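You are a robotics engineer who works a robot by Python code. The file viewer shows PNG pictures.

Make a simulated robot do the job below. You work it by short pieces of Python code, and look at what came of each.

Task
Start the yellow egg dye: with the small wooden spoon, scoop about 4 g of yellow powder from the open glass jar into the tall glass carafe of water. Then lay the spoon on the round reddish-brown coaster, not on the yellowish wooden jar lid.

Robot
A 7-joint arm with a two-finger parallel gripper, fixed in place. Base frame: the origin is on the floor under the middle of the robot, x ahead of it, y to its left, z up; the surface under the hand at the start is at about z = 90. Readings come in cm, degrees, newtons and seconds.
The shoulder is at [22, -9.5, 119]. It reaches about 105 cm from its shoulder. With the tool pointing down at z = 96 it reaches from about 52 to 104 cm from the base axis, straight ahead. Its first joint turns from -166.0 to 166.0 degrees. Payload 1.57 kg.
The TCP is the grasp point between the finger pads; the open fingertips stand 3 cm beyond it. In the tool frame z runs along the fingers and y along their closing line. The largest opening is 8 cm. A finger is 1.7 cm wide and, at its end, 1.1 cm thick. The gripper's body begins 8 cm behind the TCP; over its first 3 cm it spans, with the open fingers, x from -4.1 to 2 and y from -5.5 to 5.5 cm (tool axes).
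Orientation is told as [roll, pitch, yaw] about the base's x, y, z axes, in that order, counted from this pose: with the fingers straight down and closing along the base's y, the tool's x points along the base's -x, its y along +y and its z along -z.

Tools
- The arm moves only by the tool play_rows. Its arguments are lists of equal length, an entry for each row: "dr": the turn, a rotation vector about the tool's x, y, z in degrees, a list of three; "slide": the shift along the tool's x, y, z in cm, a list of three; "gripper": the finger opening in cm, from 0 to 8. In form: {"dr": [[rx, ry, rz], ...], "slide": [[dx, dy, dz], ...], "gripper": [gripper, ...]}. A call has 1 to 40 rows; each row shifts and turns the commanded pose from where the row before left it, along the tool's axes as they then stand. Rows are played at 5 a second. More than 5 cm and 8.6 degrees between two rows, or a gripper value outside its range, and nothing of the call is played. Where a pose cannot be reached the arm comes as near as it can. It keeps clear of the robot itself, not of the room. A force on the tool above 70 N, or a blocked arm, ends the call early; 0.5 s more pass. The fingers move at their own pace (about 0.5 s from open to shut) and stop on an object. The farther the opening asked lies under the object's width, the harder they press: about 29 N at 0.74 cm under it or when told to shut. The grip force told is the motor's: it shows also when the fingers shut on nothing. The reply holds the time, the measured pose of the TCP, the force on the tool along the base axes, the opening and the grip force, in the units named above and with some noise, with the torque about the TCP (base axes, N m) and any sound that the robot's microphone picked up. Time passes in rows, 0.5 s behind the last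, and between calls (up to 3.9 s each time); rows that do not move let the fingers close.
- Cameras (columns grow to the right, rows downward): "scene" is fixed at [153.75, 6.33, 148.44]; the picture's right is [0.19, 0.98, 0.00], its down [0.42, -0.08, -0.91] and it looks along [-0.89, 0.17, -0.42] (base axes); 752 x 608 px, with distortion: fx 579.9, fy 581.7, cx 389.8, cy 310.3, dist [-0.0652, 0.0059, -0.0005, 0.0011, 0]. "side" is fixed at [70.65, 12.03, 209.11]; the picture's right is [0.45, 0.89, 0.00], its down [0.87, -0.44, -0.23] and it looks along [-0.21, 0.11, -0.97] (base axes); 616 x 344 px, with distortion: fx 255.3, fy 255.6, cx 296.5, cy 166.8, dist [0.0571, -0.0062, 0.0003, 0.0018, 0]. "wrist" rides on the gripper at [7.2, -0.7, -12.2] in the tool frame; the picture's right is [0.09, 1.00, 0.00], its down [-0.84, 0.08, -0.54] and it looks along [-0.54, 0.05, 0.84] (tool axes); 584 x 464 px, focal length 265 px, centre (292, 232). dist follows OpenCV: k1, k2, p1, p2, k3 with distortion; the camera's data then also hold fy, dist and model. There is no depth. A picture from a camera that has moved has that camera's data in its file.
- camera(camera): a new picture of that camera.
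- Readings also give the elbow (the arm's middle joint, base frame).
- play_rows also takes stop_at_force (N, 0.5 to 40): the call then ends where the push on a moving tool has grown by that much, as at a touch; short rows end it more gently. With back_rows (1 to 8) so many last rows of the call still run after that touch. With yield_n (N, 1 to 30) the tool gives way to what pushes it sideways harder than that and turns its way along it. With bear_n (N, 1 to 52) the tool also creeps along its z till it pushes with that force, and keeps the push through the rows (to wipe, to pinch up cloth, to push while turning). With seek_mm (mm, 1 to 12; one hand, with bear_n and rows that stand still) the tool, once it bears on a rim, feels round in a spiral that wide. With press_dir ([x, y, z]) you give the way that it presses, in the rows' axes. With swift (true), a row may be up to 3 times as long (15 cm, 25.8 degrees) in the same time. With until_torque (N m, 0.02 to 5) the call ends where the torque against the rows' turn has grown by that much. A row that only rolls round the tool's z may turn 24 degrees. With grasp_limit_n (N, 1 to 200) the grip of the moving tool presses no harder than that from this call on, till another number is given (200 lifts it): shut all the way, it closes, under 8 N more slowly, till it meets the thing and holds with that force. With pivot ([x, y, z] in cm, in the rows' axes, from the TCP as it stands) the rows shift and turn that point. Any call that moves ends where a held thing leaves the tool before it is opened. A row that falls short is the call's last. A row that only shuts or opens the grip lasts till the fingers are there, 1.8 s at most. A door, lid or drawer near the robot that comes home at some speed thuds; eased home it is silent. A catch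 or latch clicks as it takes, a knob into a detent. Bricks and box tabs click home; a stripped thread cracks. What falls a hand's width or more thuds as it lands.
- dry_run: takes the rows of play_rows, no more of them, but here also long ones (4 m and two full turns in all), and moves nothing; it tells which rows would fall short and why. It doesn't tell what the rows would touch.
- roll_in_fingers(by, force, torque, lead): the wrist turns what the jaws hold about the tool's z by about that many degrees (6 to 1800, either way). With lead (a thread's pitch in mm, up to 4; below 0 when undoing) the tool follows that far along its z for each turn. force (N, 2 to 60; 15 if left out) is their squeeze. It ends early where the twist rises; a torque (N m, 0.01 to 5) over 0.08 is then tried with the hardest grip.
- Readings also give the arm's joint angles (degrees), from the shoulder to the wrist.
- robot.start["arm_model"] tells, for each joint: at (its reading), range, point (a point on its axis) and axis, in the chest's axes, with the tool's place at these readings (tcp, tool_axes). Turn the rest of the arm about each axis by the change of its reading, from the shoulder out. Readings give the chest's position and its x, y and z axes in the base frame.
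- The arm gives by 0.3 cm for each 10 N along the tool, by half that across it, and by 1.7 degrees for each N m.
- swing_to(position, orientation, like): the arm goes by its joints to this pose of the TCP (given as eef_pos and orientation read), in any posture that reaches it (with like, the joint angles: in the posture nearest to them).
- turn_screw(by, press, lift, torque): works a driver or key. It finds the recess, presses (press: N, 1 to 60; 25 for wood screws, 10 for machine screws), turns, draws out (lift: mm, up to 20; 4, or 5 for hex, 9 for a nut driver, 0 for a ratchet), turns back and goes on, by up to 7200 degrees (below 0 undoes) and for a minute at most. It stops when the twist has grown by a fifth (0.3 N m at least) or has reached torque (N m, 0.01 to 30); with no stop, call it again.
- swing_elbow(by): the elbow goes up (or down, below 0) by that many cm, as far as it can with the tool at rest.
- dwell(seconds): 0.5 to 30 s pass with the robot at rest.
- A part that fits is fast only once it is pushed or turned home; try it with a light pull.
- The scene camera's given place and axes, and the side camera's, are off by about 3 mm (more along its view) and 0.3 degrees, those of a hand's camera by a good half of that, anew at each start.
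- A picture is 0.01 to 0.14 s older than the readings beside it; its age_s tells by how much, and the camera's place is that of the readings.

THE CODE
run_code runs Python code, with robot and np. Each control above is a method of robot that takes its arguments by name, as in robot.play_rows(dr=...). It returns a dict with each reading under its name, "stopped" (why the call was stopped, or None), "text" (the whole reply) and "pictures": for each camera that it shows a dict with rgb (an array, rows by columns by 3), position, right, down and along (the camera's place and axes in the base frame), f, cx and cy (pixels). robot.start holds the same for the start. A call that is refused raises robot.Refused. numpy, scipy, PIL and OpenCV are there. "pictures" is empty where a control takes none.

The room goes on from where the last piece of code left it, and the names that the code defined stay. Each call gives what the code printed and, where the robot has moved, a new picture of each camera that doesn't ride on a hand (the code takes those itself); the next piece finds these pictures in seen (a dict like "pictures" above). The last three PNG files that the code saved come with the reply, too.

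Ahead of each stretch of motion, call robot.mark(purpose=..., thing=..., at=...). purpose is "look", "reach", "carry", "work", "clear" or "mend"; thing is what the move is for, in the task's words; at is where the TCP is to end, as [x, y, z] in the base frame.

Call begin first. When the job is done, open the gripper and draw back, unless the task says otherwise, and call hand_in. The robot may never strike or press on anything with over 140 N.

Request:
begin()

```text
The code runs in /workdir/runs/start0.
clock: 0.0
eef_pos: [58.09, 15.54, 130.54]
orientation: [0.0, 0.0, 0.0]
contact_force: [-1.7, 0.1, 0.0]
moment: [-0.01, 0.01, -0.01]
opening: 8.02
grip_force: 0.0
joint angles: [-34.3, 2.7, 0.6, 106.8, -24.1, 83.6, 10.9]
elbow: [26.97, -6.16, 162.43]
chest position: [22.14, 0.12, 118.85]
chest axes: [[1.0, 0.0, -0.0008], [0.0, 1.0, 0.0002], [0.0008, -0.0002, 1.0]]
at 0 s; pictures: scene, side
```

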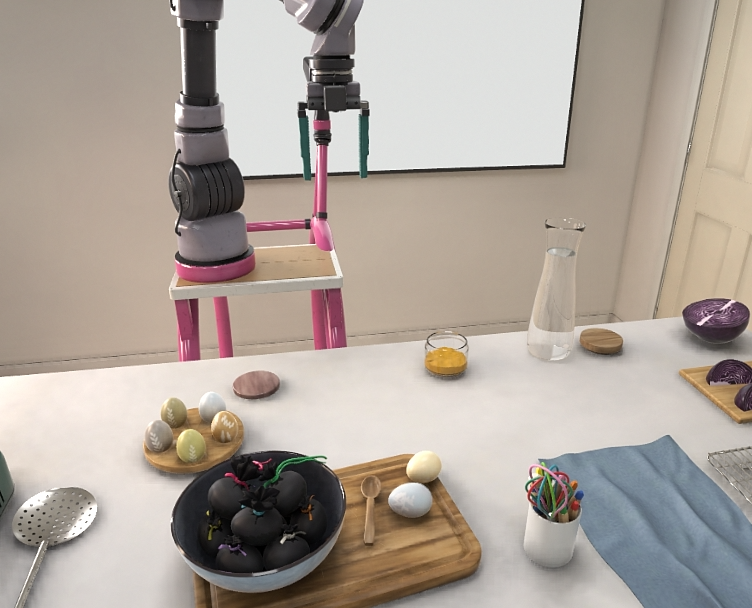

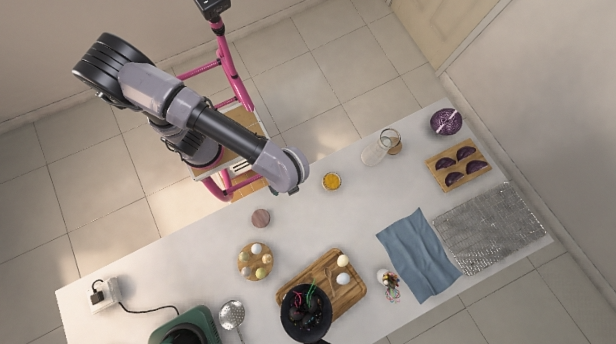

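```python
import cv2, json
from PIL import Image
print(robot.start.keys())
for k,v in robot.start.items():
    if k not in('pictures',): print(k,v)
for k,v in robot.start['pictures'].items():
    print(k,{a:b for a,b in v.items() if a!='rgb'})
r=robot.camera(camera='wrist')
w0=r['pictures']['wrist']; print({a:b for a,b in w0.items() if a!='rgb'})
sc=robot.start['pictures']['scene']; sd=robot.start['pictures']['side']
def crop(p,box,s,name):
    im=Image.fromarray(p['rgb'] if isinstance(p,dict) else p).crop(box)
    im=im.resize((int(im.width*s),int(im.height*s)),Image.BICUBIC); im.save(name)
crop(w0,(0,0,584,464),2,'w.png')
crop(sc,(400,200,640,400),5,'a.png')
crop(sc,(310,430,490,590),6,'b.png')
```

```text
dict_keys(['stopped', 'text', 'clock', 'eef_pos', 'orientation', 'contact_force', 'moment', 'opening', 'grip_force', 'joint angles', 'elbow', 'chest position', 'chest axes', 'pictures', 'arm_model'])
stopped None
text clock: 0.0
eef_pos: [58.09, 15.54, 130.54]
orientation: [0.0, 0.0, 0.0]
contact_force: [-1.7, 0.1, 0.0]
moment: [-0.01, 0.01, -0.01]
opening: 8.02
grip_force: 0.0
joint angles: [-34.3, 2.7, 0.6, 106.8, -24.1, 83.6, 10.9]
elbow: [26.97, -6.16, 162.43]
chest position: [22.14, 0.12, 118.85]
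chest axes: [[1.0, 0.0, -0.0008], [0.0, 1.0, 0.0002], [0.0008, -0.0002, 1.0]]
clock 0.0
eef_pos [58.09, 15.54, 130.54]
orientation [0.0, 0.0, 0.0]
contact_force [-1.7, 0.1, 0.0]
moment [-0.01, 0.01, -0.01]
opening 8.02
grip_force 0.0
joint angles [-34.3, 2.7, 0.6, 106.8, -24.1, 83.6, 10.9]
elbow [26.97, -6.16, 162.43]
chest position [22.14, 0.12, 118.85]
chest axes [[1.0, 0.0, -0.0008], [0.0, 1.0, 0.0002], [0.0008, -0.0002, 1.0]]
arm_model {'at': [-34.31, 2.71, 0.64, 106.81, -24.11, 83.57, 10.88], 'range': [[-164.0, 164.0], [-84.0, 118.0], [-147.0, 147.0], [2.0, 147.0], [-164.0, 164.0], [-164.0, 164.0], [-172.0, 172.0]], 'point': [[-0.08, -9.48, -14.93], [-0.1, -9.48, 0.07], [0.4, -9.13, 13.09], [4.89, -6.0, 43.29], [15.52, 1.44, 43.0], [35.78, 15.59, 34.26], [35.78, 15.59, 27.26]], 'axis': [[0.0008, -0.0002, -1.0], [-0.5636, 0.826, -0.0006], [0.0382, 0.0268, 0.9989], [-0.5728, 0.8197, -0.0001], [0.7728, 0.5399, -0.3336], [-0.1629, 0.8504, -0.5004], [0.0008, -0.0001, -1.0]], 'slides': [False, False, False, False, False, False, False], 'tcp': [35.8, 15.59, 11.76], 'tool_axes': [[-1.0, 0.0001, -0.0008], [0.0001, 1.0, -0.0001], [0.0008, -0.0001, -1.0]]}
scene {'position': array([153.75,   6.33, 148.44]), 'right': array([0.1902, 0.9817, 0.    ]), 'down': array([ 0.4166, -0.0807, -0.9055]), 'along': array([-0.889 ,  0.1722, -0.4243]), 'f': 579.9, 'cx': 389.8, 'cy': 310.3, 'fy': 581.7, 'dist': array([-0.0652,  0.0059, -0.0005,  0.0011,  0.    ]), 'model': 'radial', 'age_s': 0.103}
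wrist {'position': array([ 50.92,  14.86, 142.78]), 'right': array([-9.270e-02,  9.957e-01, -6.000e-04]), 'down': array([0.8378, 0.0783, 0.5403]), 'along': array([ 0.538 ,  0.0497, -0.8414]), 'f': 265.1, 'cx': 292.0, 'cy': 232.0, 'age_s': 0.1}
side {'position': array([ 70.65,  12.03, 209.11]), 'right': array([0.4531, 0.8915, 0.    ]), 'down': array([ 0.8667, -0.4405, -0.2341]), 'along': array([-0.2087,  0.1061, -0.9722]), 'f': 255.3, 'cx': 296.5, 'cy': 166.8, 'fy': 255.6, 'dist': array([ 0.0571, -0.0062,  0.0003,  0.0018,  0.    ]), 'model': 'radial', 'age_s': 0.108}
{'position': array([ 50.92,  14.86, 142.78]), 'right': array([-9.270e-02,  9.957e-01, -6.000e-04]), 'down': array([0.8378, 0.0783, 0.5403]), 'along': array([ 0.538 ,  0.0497, -0.8414]), 'f': 265.1, 'cx': 292.0, 'cy': 232.0, 'age_s': 0.1}
at 0 s; pictures: w.png, a.png, b.png
```

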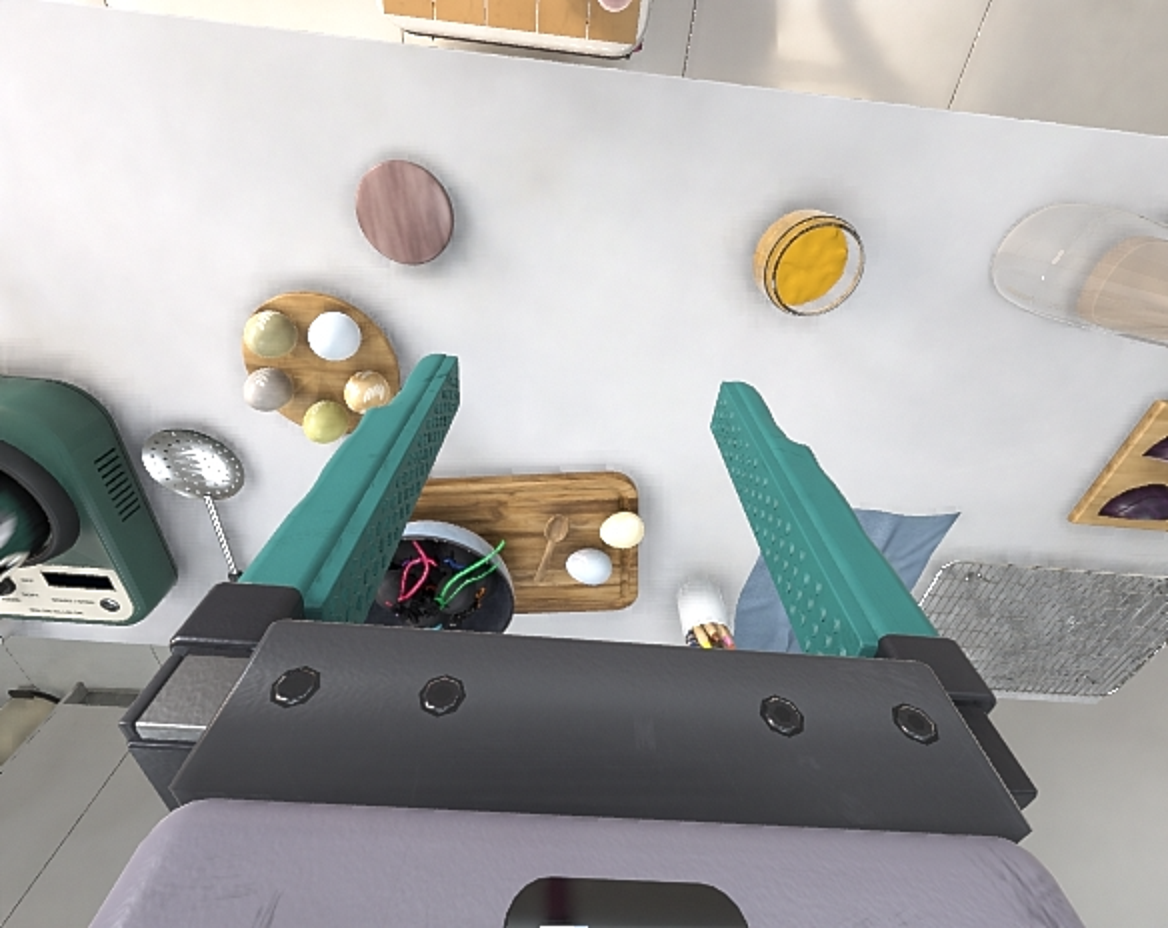

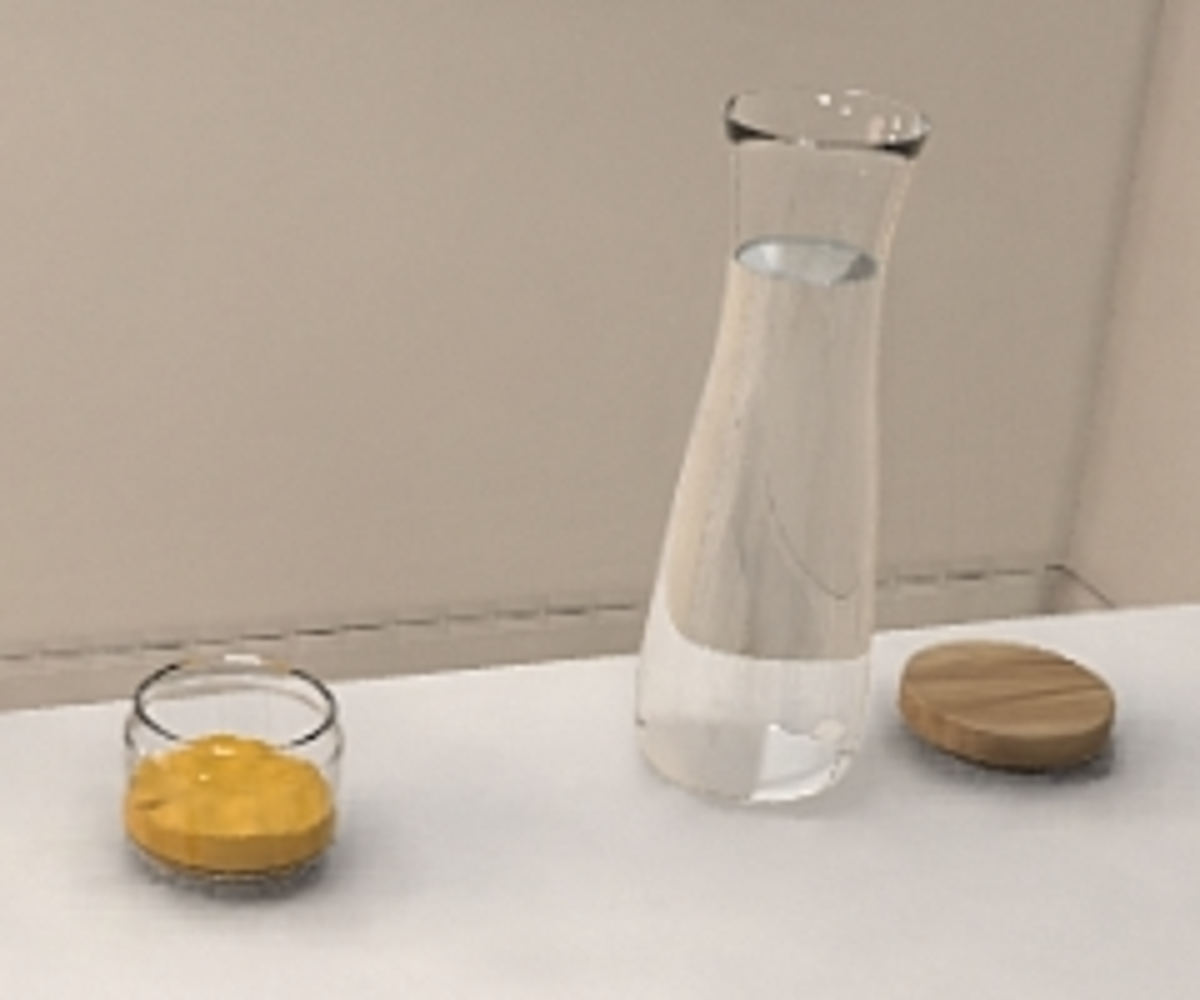

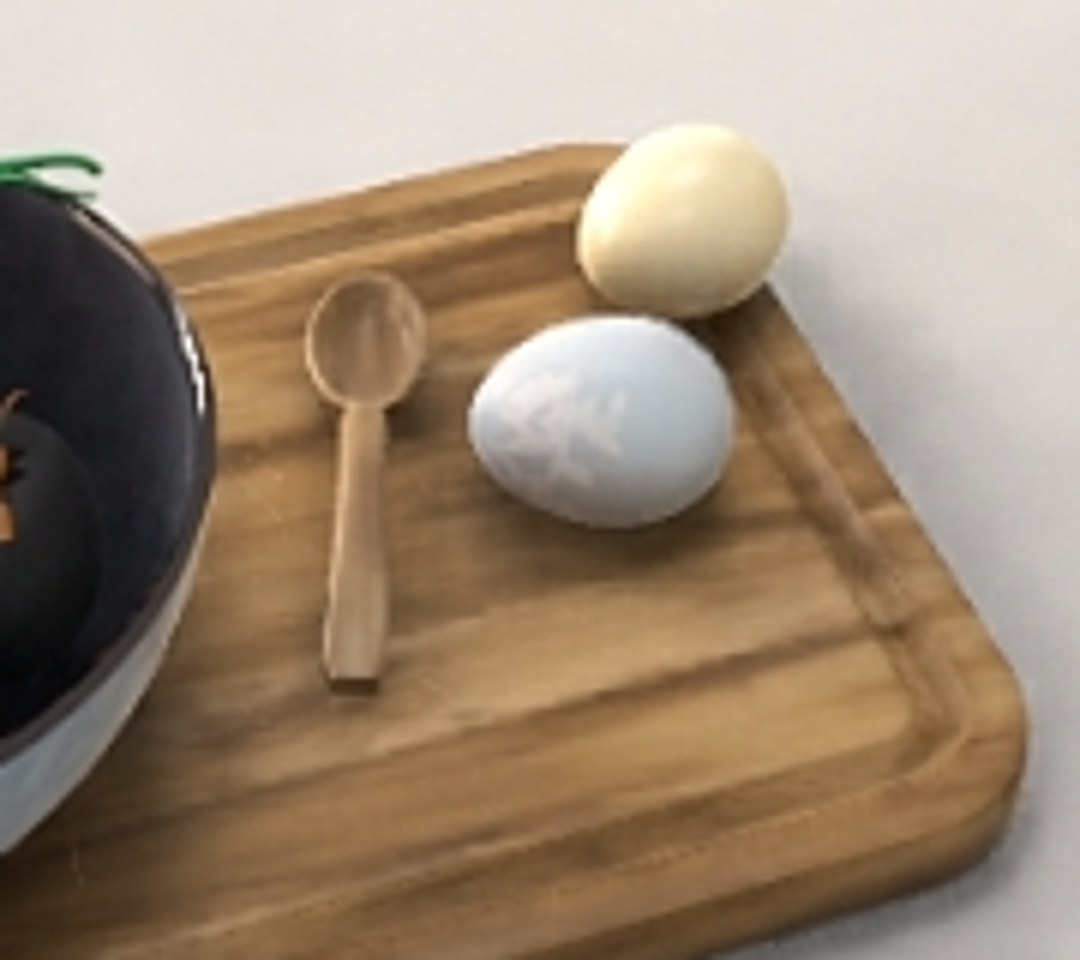

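```python
from scipy.spatial.transform import Rotation as Rot, Slerp
from scipy.optimize import least_squares
def KD(p):
    K=np.array([[p['f'],0,p['cx']],[0,p.get('fy',p['f']),p['cy']],[0,0,1.]])
    return K,np.array(p.get('dist',np.zeros(5)),float)
def RC(p): return np.array([p['right'],p['down'],p['along']],float)
def ray(p,uv):
    K,D=KD(p); x=cv2.undistortPoints(np.array([[uv]],float),K,D)[0,0]
    d=RC(p).T@np.array([x[0],x[1],1]); return np.array(p['position'],float),d/np.linalg.norm(d)
def proj(p,X):
    X=np.atleast_2d(np.array(X,float)); K,D=KD(p)
    Xc=(X-p['position'])@RC(p).T
    return cv2.projectPoints(Xc,np.zeros(3),np.zeros(3),K,D)[0][:,0]
def onz(p,uv,z):
    o,d=ray(p,uv); return o+d*(z-o[2])/d[2]
def tri(*obs):
    A=np.zeros((3,3));b=np.zeros(3)
    for p,uv in obs:
        o,d=ray(p,uv);M=np.eye(3)-np.outer(d,d);A+=M;b+=M@o
    X=np.linalg.solve(A,b)
    return X.round(2),[ (proj(p,X)[0]-uv).round(1) for p,uv in obs]
def avg(cam,n=6):
    ps=[robot.camera(camera=cam)['pictures'][cam] for i in range(n)]
    q=dict(ps[-1]); q['rgb']=np.mean([p['rgb'] for p in ps],0).round().astype(np.uint8)
    for k in('position','right','down','along'): q[k]=np.mean([p[k] for p in ps],0)
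    return q
def view(p,box,s,name,curves=(),pts=(),grid=10):
    x0,y0,x1,y1=box
    im=cv2.resize(np.ascontiguousarray(p['rgb'][y0:y1,x0:x1]),None,fx=s,fy=s,interpolation=cv2.INTER_CUBIC)
    T=lambda uv:((np.array(uv)-[x0,y0]+.5)*s-.5)
    if grid:
        for u in range(-(-x0//grid)*grid,x1,grid):
            a=int(T((u,0))[0]); cv2.line(im,(a,0),(a,8),(255,0,0),1); cv2.putText(im,str(u),(a-12,20),0,.35,(255,0,0),1)
        for v in range(-(-y0//grid)*grid,y1,grid):
            a=int(T((0,v))[1]); cv2.line(im,(0,a),(8,a),(255,0,0),1); cv2.putText(im,str(v),(10,a+4),0,.35,(255,0,0),1)
    cols=[(255,0,0),(0,160,0),(0,0,255),(255,0,255),(0,200,200)]
    for i,c in enumerate(curves):
        q=T(proj(p,c)); cv2.polylines(im,[(q*16).astype(np.int32)],False,cols[i%5],1,cv2.LINE_AA,4)
    for X in pts:
        q=T(proj(p,X)[0]); cv2.drawMarker(im,tuple(q.round().astype(int)),(255,0,0),0,10,1)
    if name: Image.fromarray(im).save(name)
    return im
def circ(c,r,n=73):
    t=np.linspace(0,2*np.pi,n); return np.array(c)+np.c_[r*np.cos(t),r*np.sin(t),0*t]
np.set_printoptions(precision=3,suppress=True)
S=lambda u,v,x0,y0,s:(x0+(u+.5)/s-.5,y0+(v+.5)/s-.5)
print('tip',tri((sc,S(372,270,310,430,6)),(w0,S(560,514,0,0,2))))
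print('end',tri((sc,S(353,678,310,430,6)),(w0,S(538,581,0,0,2))))
print('coaster',tri((sc,(256,382.5)),(w0,S(404,211,0,0,2)),(sd,(260.5,217.5))))
print('jar rim',tri((sc,S(235,703,400,200,5)),(w0,S(818,267,0,0,2)),(sd,(332,181))))
print('carafe rim',tri((sc,S(827,118,400,200,5)),(sd,(390,138))))
print('egg',tri((sc,S(602,420,310,430,6)),(w0,S(589,566,0,0,2)),(sd,(343,278.5))))
view(sd,(300,110,420,205),9,'a.png')
view(w0,(360,85,450,175),11,'b.png')
view(w0,(230,225,340,320),10,'c.png')
```

```text
tip (array([90.24, 15.77, 92.71]), [array([-1.5,  0.2]), array([0.9, 0.2])])
end (array([101.98,  13.54,  92.26]), [array([-0.9,  0.1]), array([0.4, 0.1])])
coaster (array([58.92, -0.57, 90.62]), [array([ 0.9, -0.1]), array([ 0.4, -0.1]), array([-0.4,  0.3])])
jar rim (array([59.33, 35.61, 95.98]), [array([-0.6,  0.4]), array([0.7, 0.7]), array([-0.1, -0.2])])
carafe rim (array([ 56.96,  58.55, 117.26]), [array([-0.3,  0.1]), array([ 0.2, -0. ])])
egg (array([97.19, 19.96, 93.78]), [array([-0.1, -0.2]), array([ 1. , -0.1]), array([-0.4,  0.4])])
at 0 s; pictures: a.png, b.png, c.png
```

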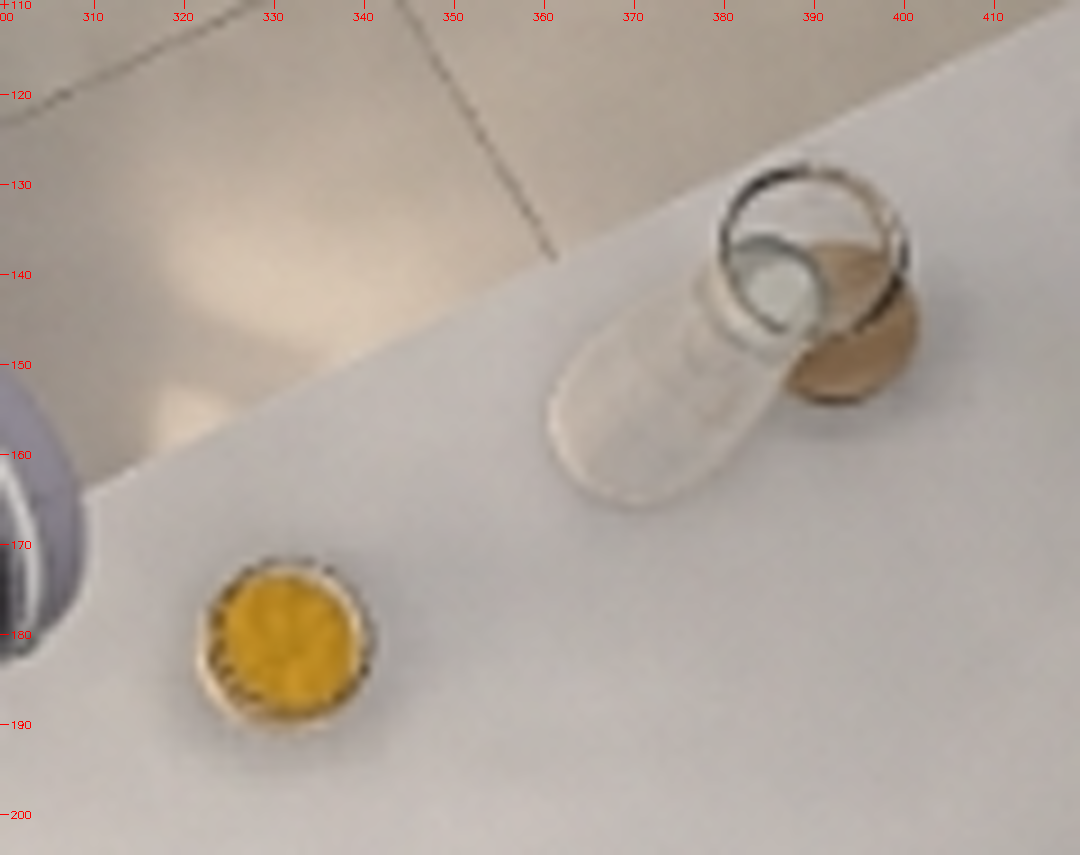

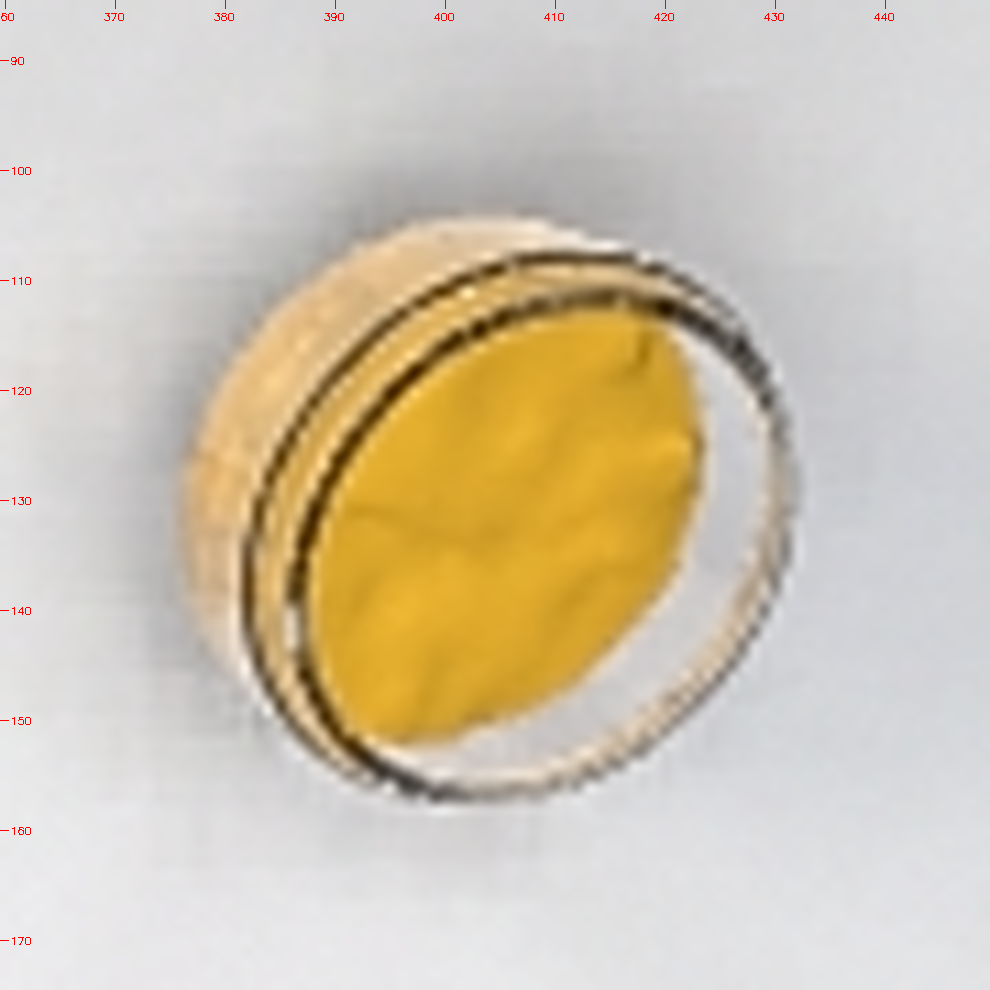

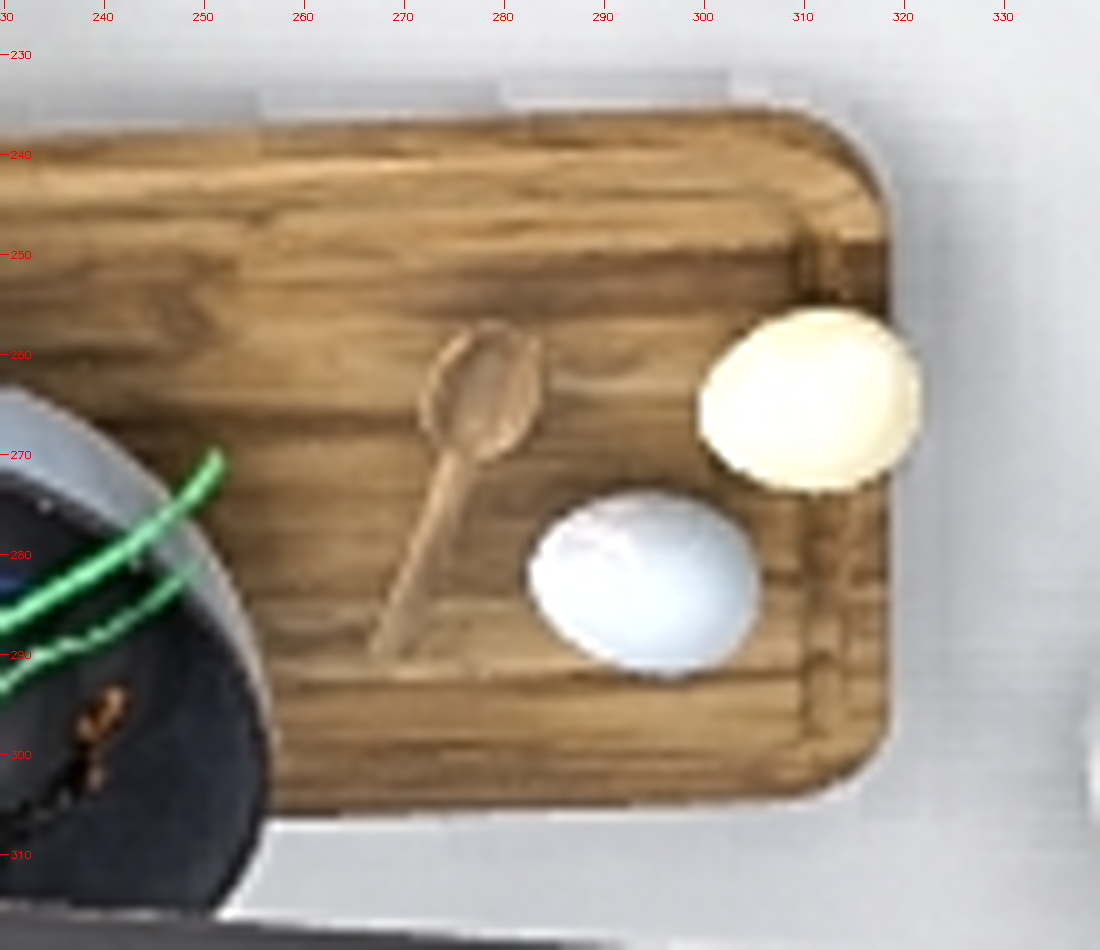

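```python
print(r['text'], r.keys())
import time
t=time.time(); sc=avg('scene',6); sd=avg('side',6); w0=avg('wrist',6); print(time.time()-t)
print(robot.camera(camera='wrist')['text'])
view(sc,(160,435,400,605),5,'a.png',grid=20)
view(sd,(270,240,380,344),9,'b.png')
view(sc,(415,320,480,385),16,'c.png')
```

```text
taken dict_keys(['stopped', 'text', 'taken', 'pictures'])
6.096952676773071
taken
at 0 s; pictures: a.png, b.png, c.png
```

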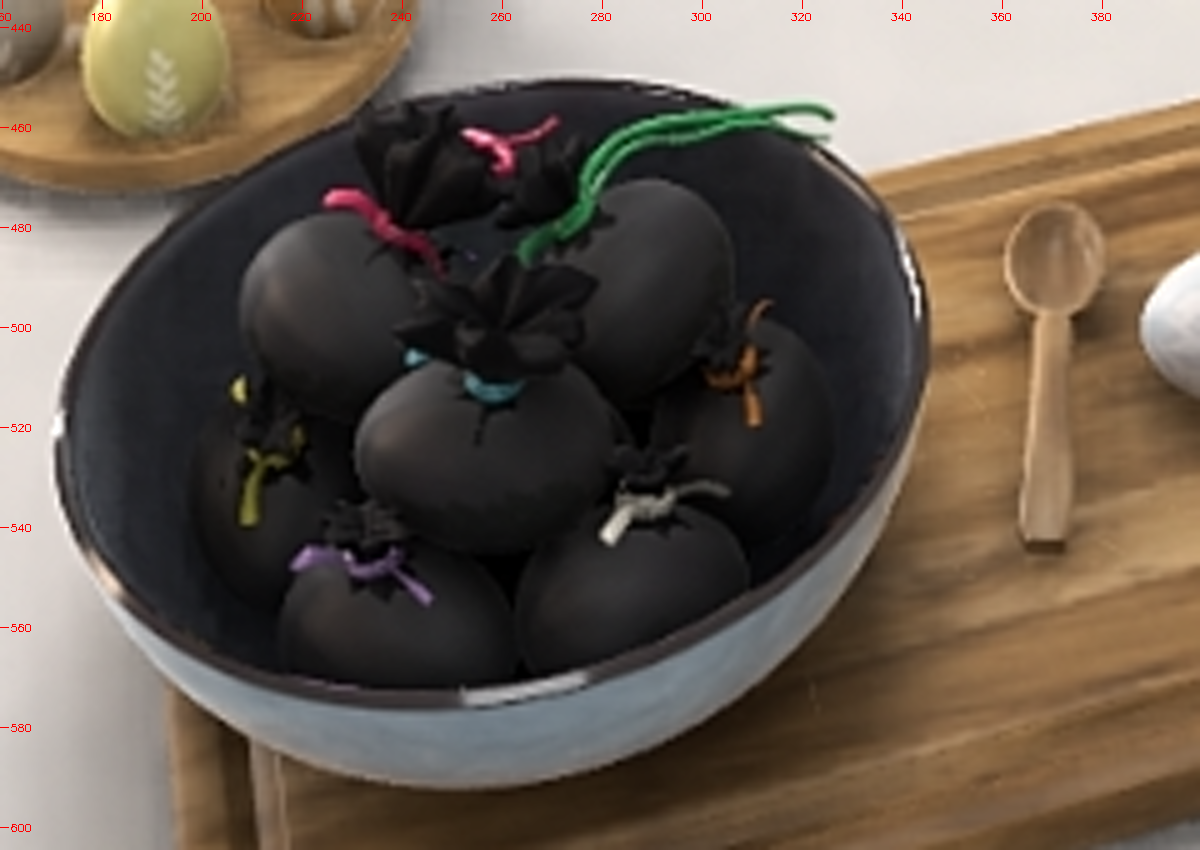

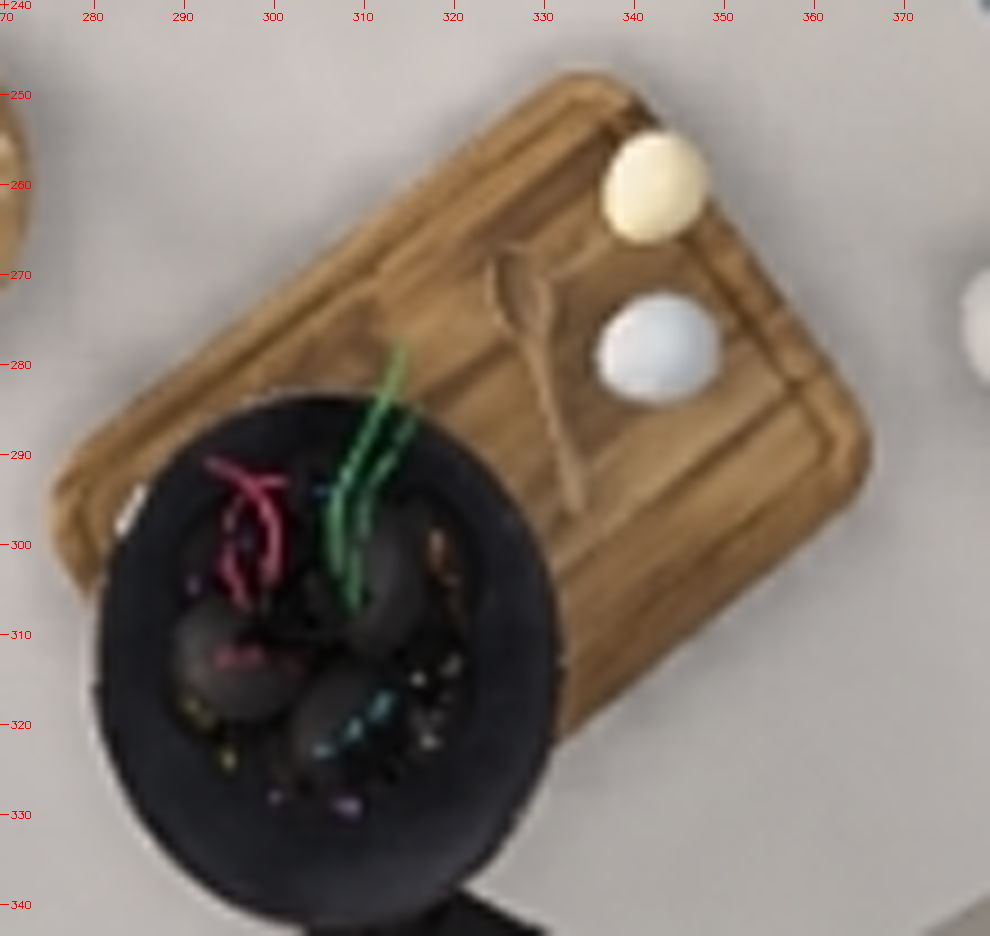

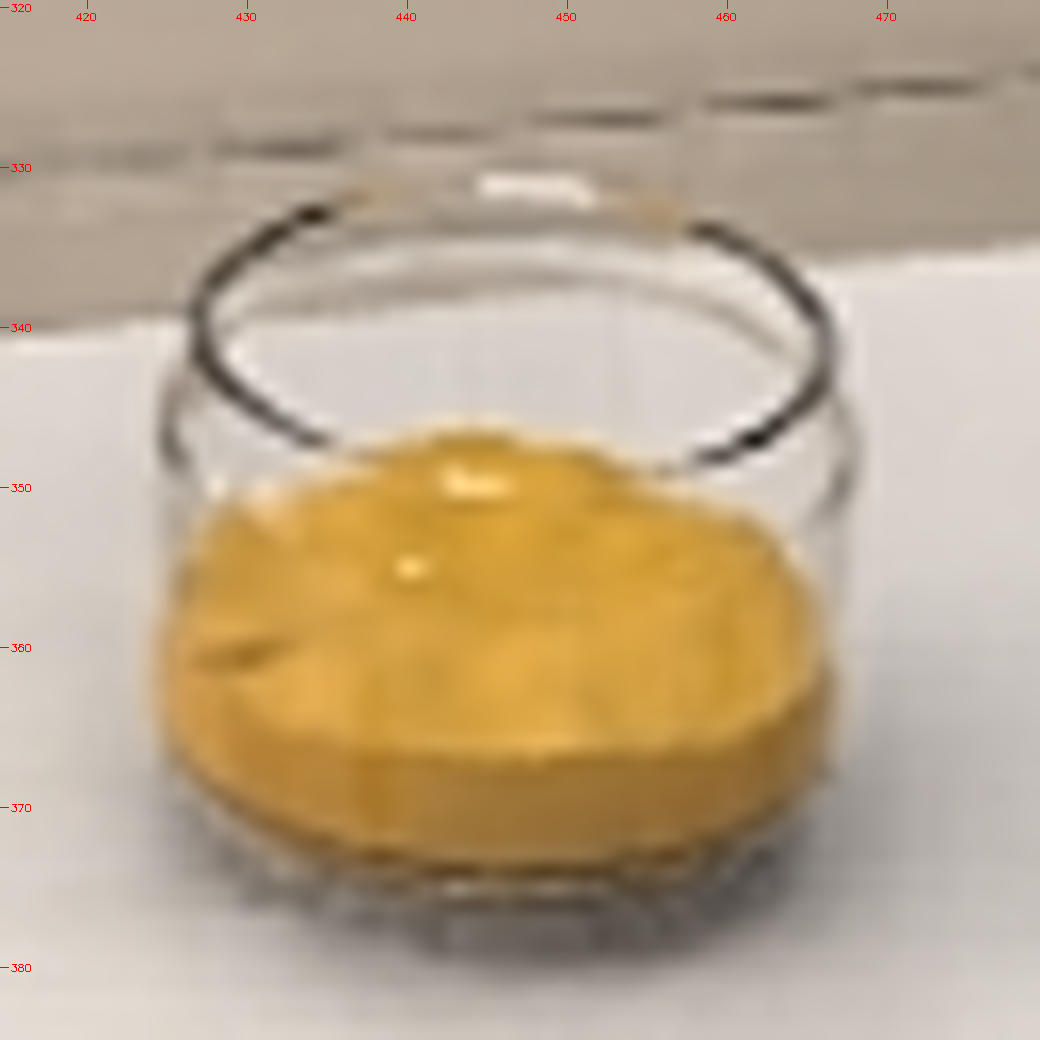

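```python
def cres(p,pts,c,r):
    q=proj(p,circ(c,r,361)); out=[]
    for u in pts:
        i=np.argmin(((q[:-1]-u)**2).sum(1)); t=q[i+1]-q[i-1 if i>0 else -2]; t/=np.linalg.norm(t)
        d=np.array(u)-q[i]; out.append(d[0]*t[1]-d[1]*t[0])
    return out
def fitc(obs,x0):
    s=least_squares(lambda x:np.concatenate([cres(p,pts,x[:3],x[3]) for p,pts in obs]),x0,diff_step=1e-4)
    return s.x,np.sqrt(np.mean(s.fun**2))
L=lambda pts,x0,y0,s:[S(u,v,x0,y0,s) for u,v in pts]
bowl_sc=L([(54,450),(90,320),(200,200),(400,100),(580,78),(800,140),(930,340),(870,500),(700,640),(450,710),(200,660)],160,435,5)
bowl_sd=L([(95,660),(130,510),(330,393),(480,465),(565,660),(520,820),(340,928),(160,845)],270,240,9)
print('bowl',fitc([(sc,bowl_sc),(sd,bowl_sd)],[102,0,100,11]))
print('green',tri((sc,S(833,117,160,435,5)),(sd,S(403,348,270,240,9)),(w0,S(217,455,230,225,10))))
print('green',tri((sc,S(833,140,160,435,5)),(sd,S(403,348,270,240,9)),(w0,S(217,455,230,225,10))))
print('green2',tri((sc,S(833,117,160,435,5)),(sd,S(420,410,270,240,9)),(w0,S(195,565,230,225,10))))
jar_sc=L([(199,320),(230,268),(312,213),(530,186),(700,230),(780,275),(828,352),(800,405),(750,440),(700,460),(480,482),(320,440),(240,392)],415,320,16)
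jar_w0=L([(295,600),(315,500),(380,405),(480,328),(600,296),(690,320),(750,370),(782,480),(755,600),(680,710),(570,780),(450,793),(360,760),(310,690)],360,85,11)
print('jar',fitc([(sc,jar_sc),(w0,jar_w0)],[59,35,96,4]))
car_sd=L([(722,250),(735,205),(765,180),(800,169),(850,180),(885,210),(900,255),(888,300),(862,325),(780,328),(735,290)],300,110,9)
view(sc,(520,205,610,370),6,'a.png')
view(sc,(535,208,595,268),16,'b.png')
view(sc,(345,468,400,552),13,'c.png')
```

```text
bowl (array([99.87 ,  0.992, 98.581, 10.204]), np.float64(0.5615548461628558))
green (array([91.04,  9.59, 97.28]), [array([-0.9,  0.1]), array([-0.3,  0. ]), array([1. , 0.3])])
green (array([91.28,  9.55, 96.8 ]), [array([-0.8, -0.5]), array([-0.1,  0.4]), array([ 1.1, -0.3])])
green2 (array([93.11,  9.3 , 98.87]), [array([-2.2,  0.9]), array([-0. , -0.6]), array([0.9, 0.9])])
jar (array([59.546, 35.497, 96.135,  3.69 ]), np.float64(0.49290355132933494))
at 0 s; pictures: a.png, b.png, c.png
```

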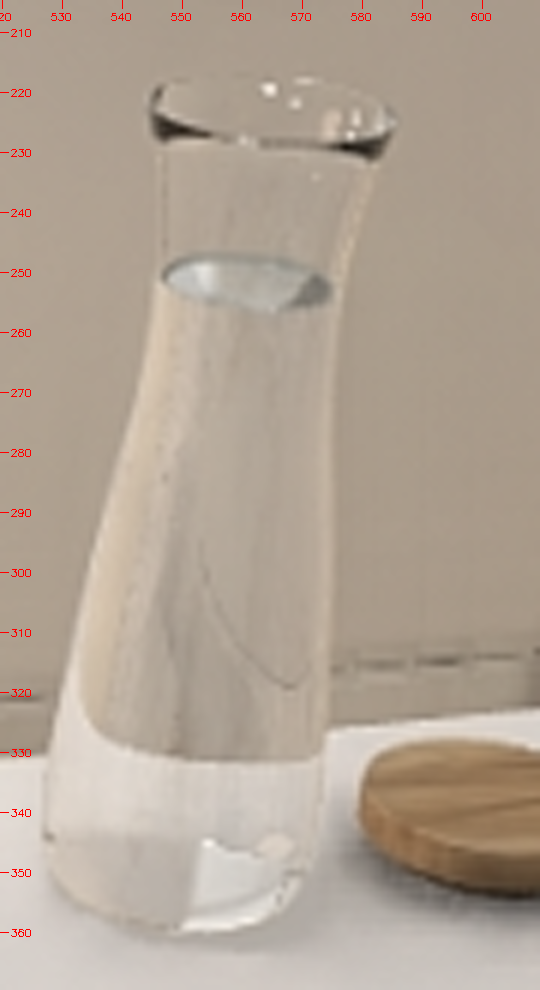

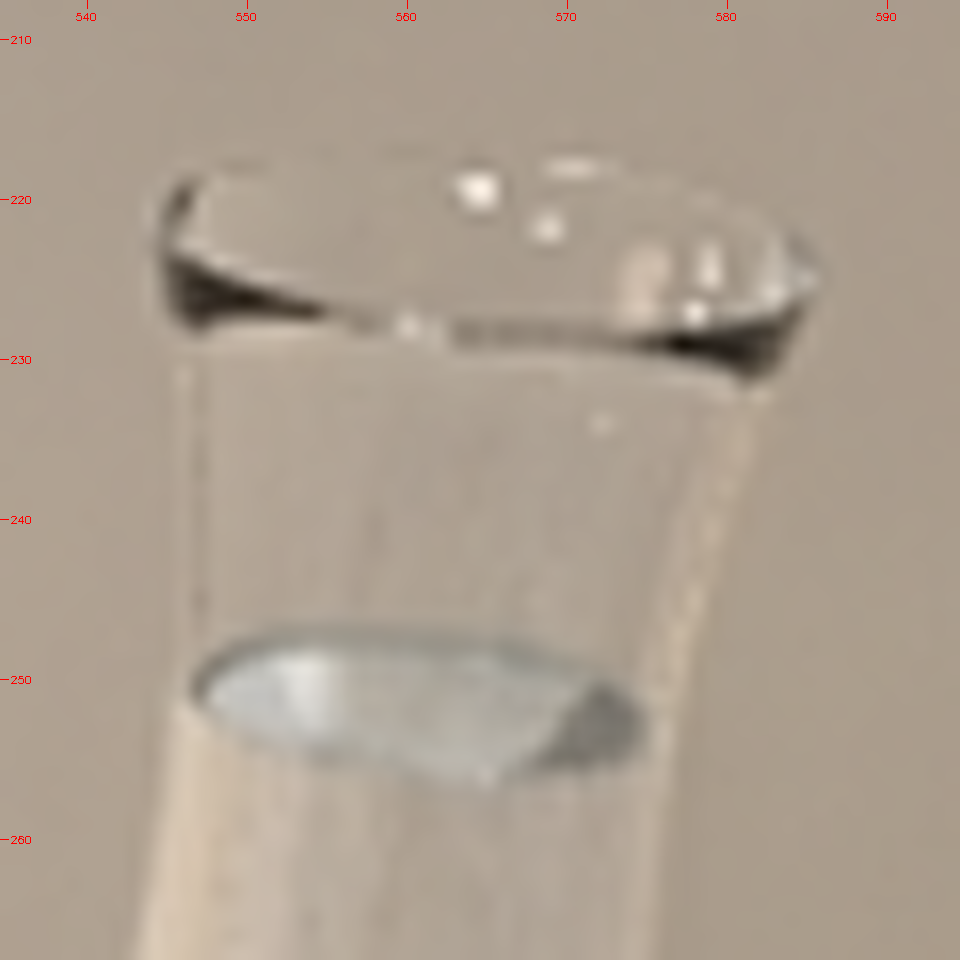

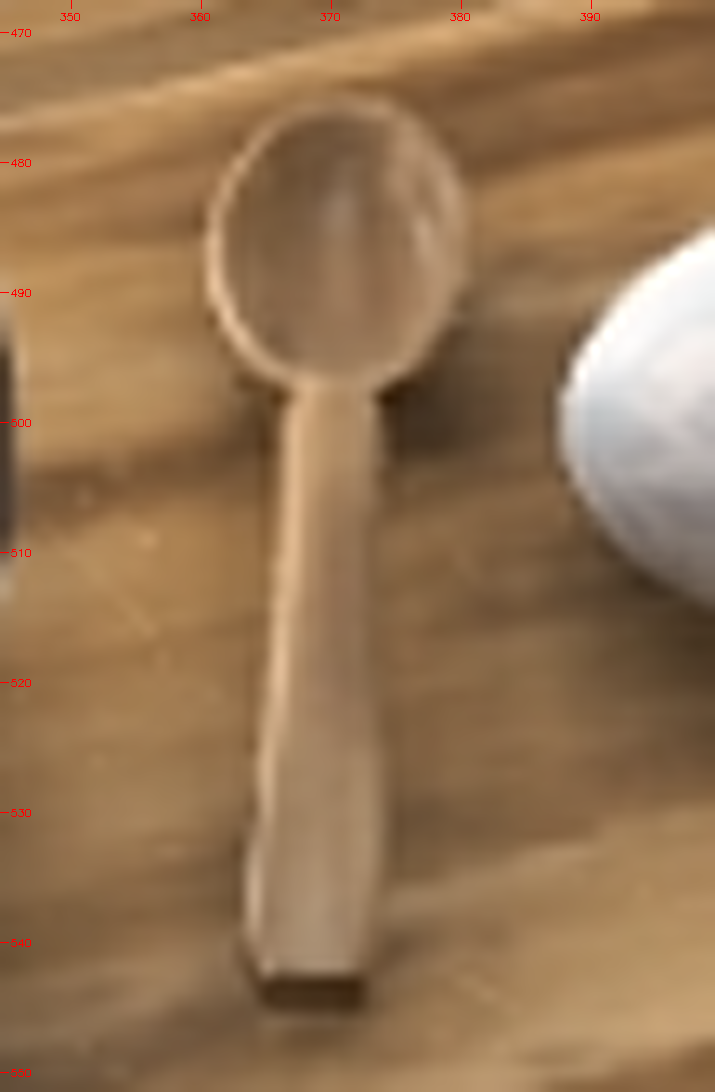

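```python
view(sc,(280,40,390,190),7,'a.png')
view(w0,(80,165,260,345),6,'b.png')
view(w0,(340,175,520,355),6,'c.png')
car_sc=L([(163,240),(190,185),(300,160),(570,165),(700,190),(810,270),(780,315),(690,332),(480,330),(320,310),(220,278)],535,208,16)
print('carafe',fitc([(sc,car_sc),(sd,car_sd)],[57,58,117,3.5]))
def onx(p,uv,x):
    o,d=ray(p,uv); return o+d*(x-o[0])/d[0]
```

```text
carafe (array([ 56.786,  58.571, 117.305,   3.723]), np.float64(0.2874538565609443))
at 0 s; pictures: a.png, b.png, c.png
```

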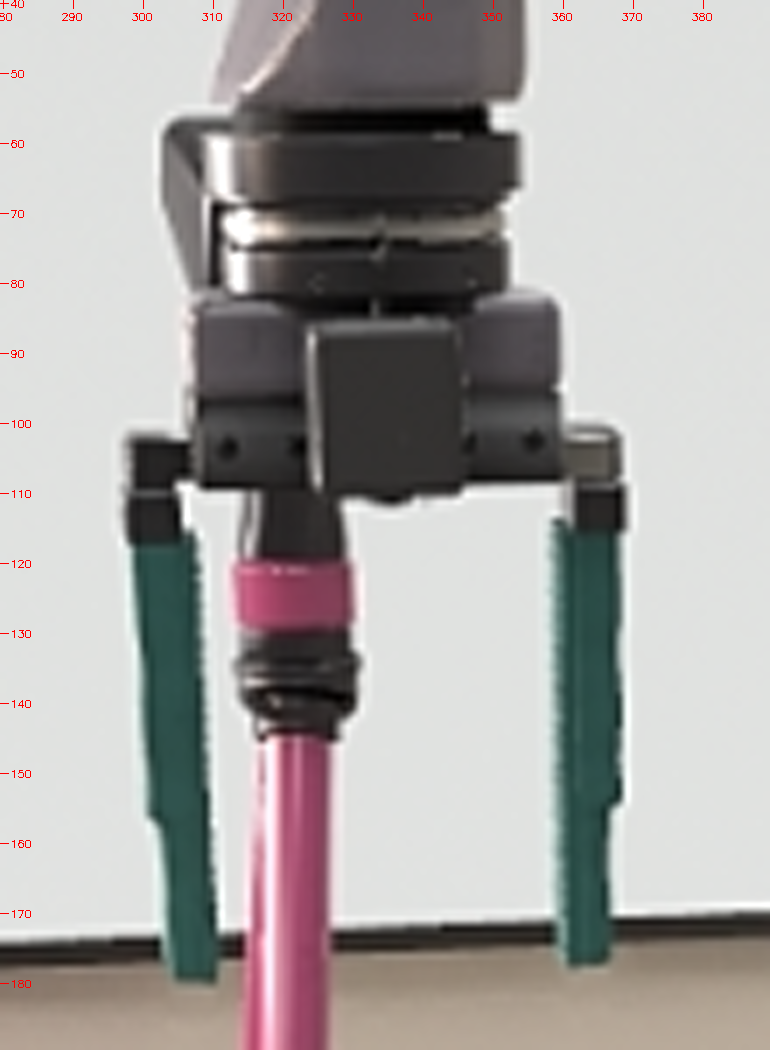

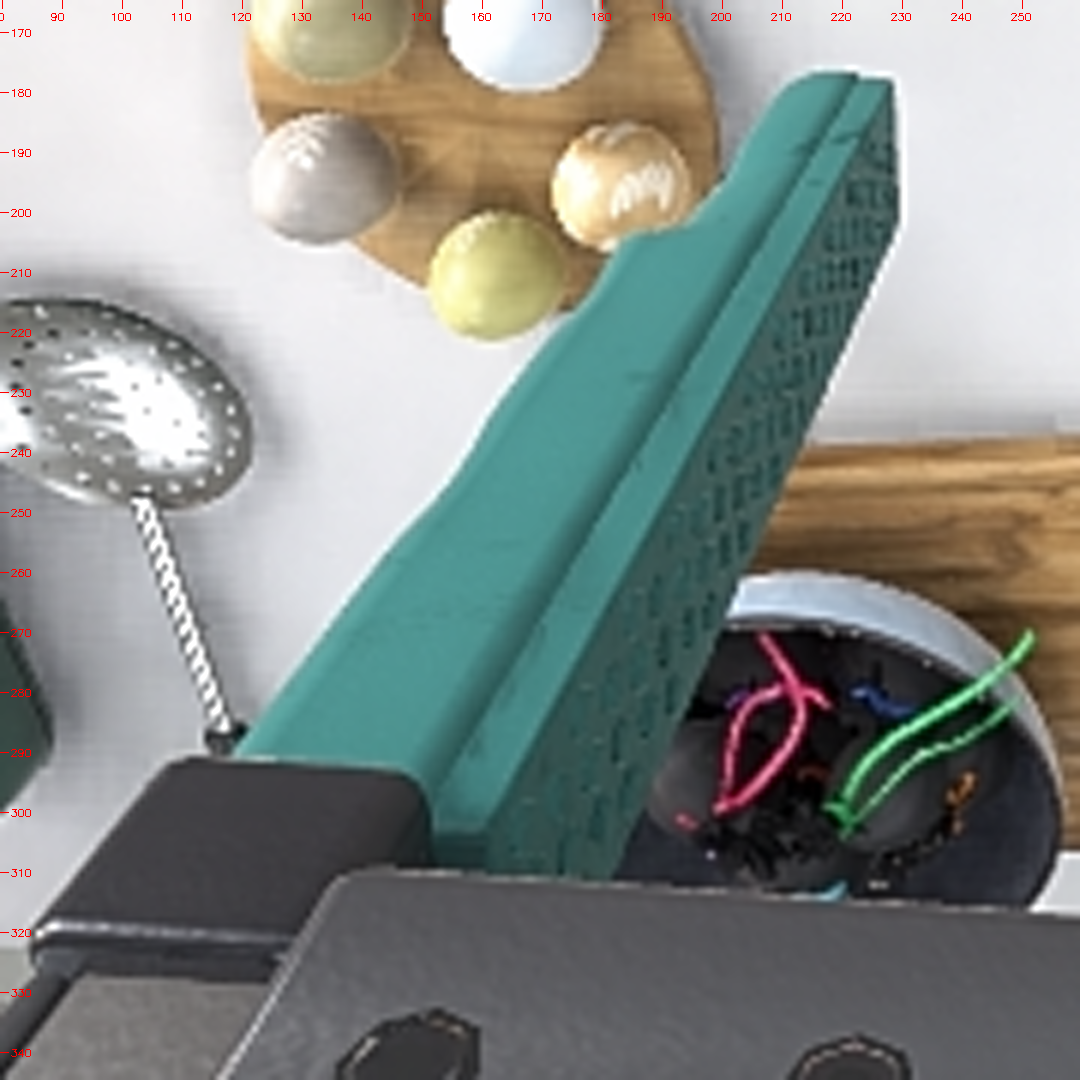

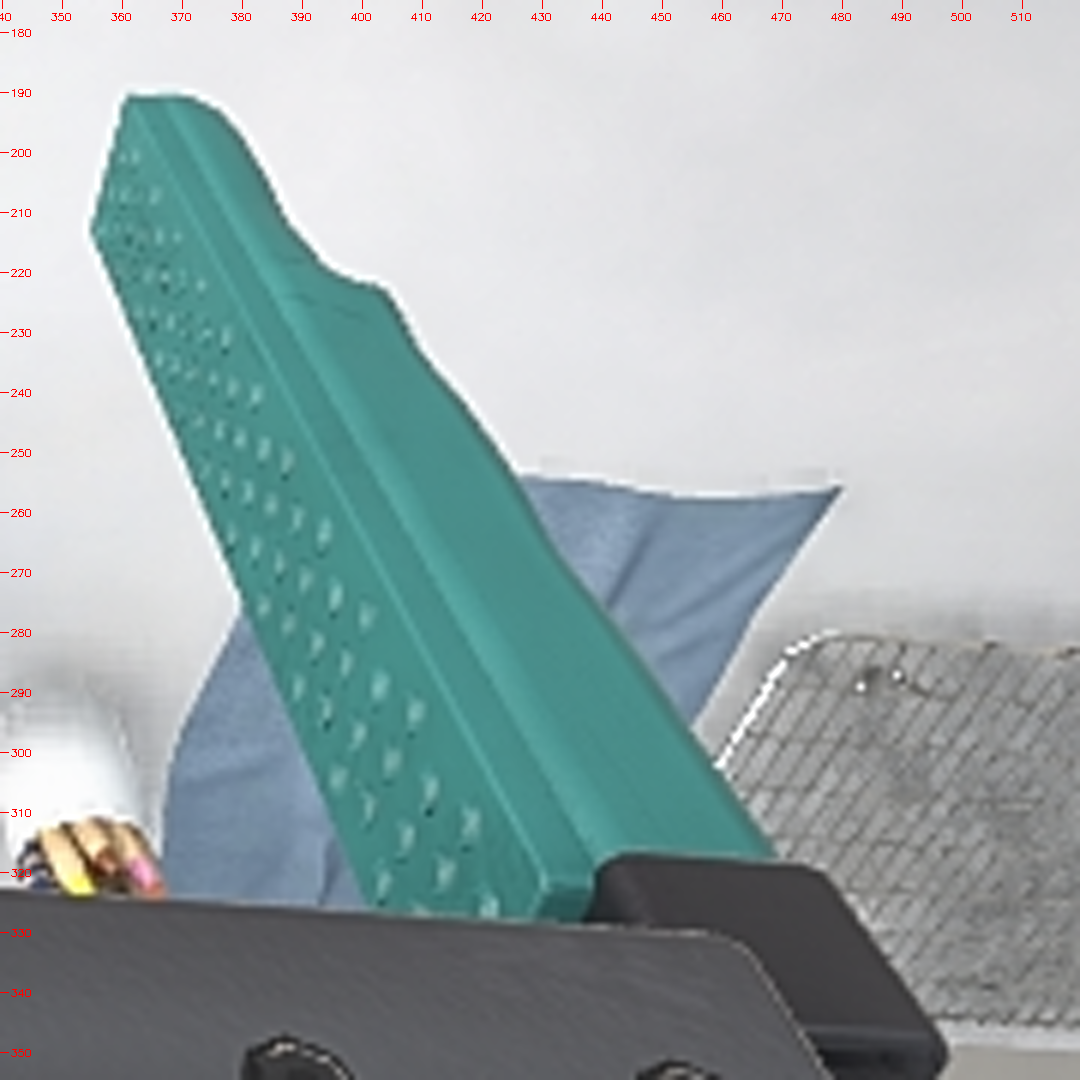

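```python
from scipy.interpolate import CubicSpline, PchipInterpolator
R0=np.diag([-1.,1,-1])
def Rof(o): return Rot.from_euler('xyz',o,degrees=True).as_matrix()@R0
def oof(R): return Rot.from_matrix(R@R0.T).as_euler('xyz',degrees=True)
def rx(a): return Rot.from_euler('x',a,degrees=True).as_matrix()
def ry(a): return Rot.from_euler('y',a,degrees=True).as_matrix()
def rz(a): return Rot.from_euler('z',a,degrees=True).as_matrix()
cur={'p':np.array(robot.start['eef_pos'],float),'R':Rof([0,0,0]),'g':8.0}
def rows(poses,grips=None,start=None):
    p,R=start if start else (cur['p'],cur['R']); dr=[];sl=[]
    for q,Q in poses:
        sl.append((R.T@(q-p)).round(4).tolist()); dr.append(Rot.from_matrix(R.T@Q).as_rotvec(degrees=True).round(4).tolist()); p,R=q,Q
    if grips is None: grips=[cur['g']]*len(poses)
    elif np.isscalar(grips): grips=[grips]*len(poses)
    return dict(dr=dr,slide=sl,gripper=[float(g) for g in grips])
log=[]
def play(poses,grips=None,**kw):
    a=rows(poses,grips); r=robot.play_rows(**a,**kw); log.append(r)
    if r['stopped']:
        cur['p']=np.array(r['eef_pos'],float);cur['R']=Rof(r['orientation'])
    else: cur['p'],cur['R']=poses[-1]
    cur['g']=a['gripper'][-1]
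    print(r['text']); print('cmd',cur['p'],oof(cur['R'])); return r
def ease(n):
    t=np.arange(1,n+1)/n; return 0.5-0.5*np.cos(np.pi*t)
def bez(P,s):
    P=[np.array(p,float) for p in P]
    while len(P)>1: P=[a*(1-s)+b*s for a,b in zip(P[:-1],P[1:])]
    return P[0]
def slerp(A,B,s): return A@Rot.from_rotvec(Rot.from_matrix(A.T@B).as_rotvec()*s).as_matrix()
def maxstep(poses,start=None):
    a=rows(poses,start=start); return np.linalg.norm(a['slide'],axis=1).max().round(2),np.linalg.norm(a['dr'],axis=1).max().round(2),len(poses)
for X,uv in [((.85,-4.01,3),(228.3,177.8)),((.85,4.01,3),(361,190.3)),((-.85,-4.01,3),(229.8,200.7)),((-.85,4.01,3),(354.8,213))]:
    print(proj(w0,cur['p']+cur['R']@np.array(X))[0],uv)
print(cur['R'].T@(w0['position']-cur['p']), RC(w0)@cur['R'])
Rg=Rof([-4,0,-10.7]); print(Rg)
ph=np.array([99.6,14.5,103.5])
poses=[(bez([cur['p'],[95,15,122],ph],s),slerp(cur['R'],Rg,s)) for s in ease(18)]
print(maxstep(poses))
print(robot.dry_run(**rows(poses+[(np.array([99.7,14.2,94.8]),Rg)],2))['text'])
```

```text
[227.739 179.17 ] (228.3, 177.8)
[357.938 190.566] (361, 190.3)
[228.74  204.263] (229.8, 200.7)
[352.061 214.483] (354.8, 213)
[  7.17  -0.68 -12.24] [[ 0.093  0.996  0.001]
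 [-0.838  0.078 -0.54 ]
 [-0.538  0.05   0.841]]
[[-0.983  0.185 -0.013]
 [ 0.186  0.98  -0.069]
 [ 0.    -0.07  -0.998]]
(np.float64(4.71), np.float64(0.99), 18)
every row is in reach
at 0 s; pictures: scene, side
```

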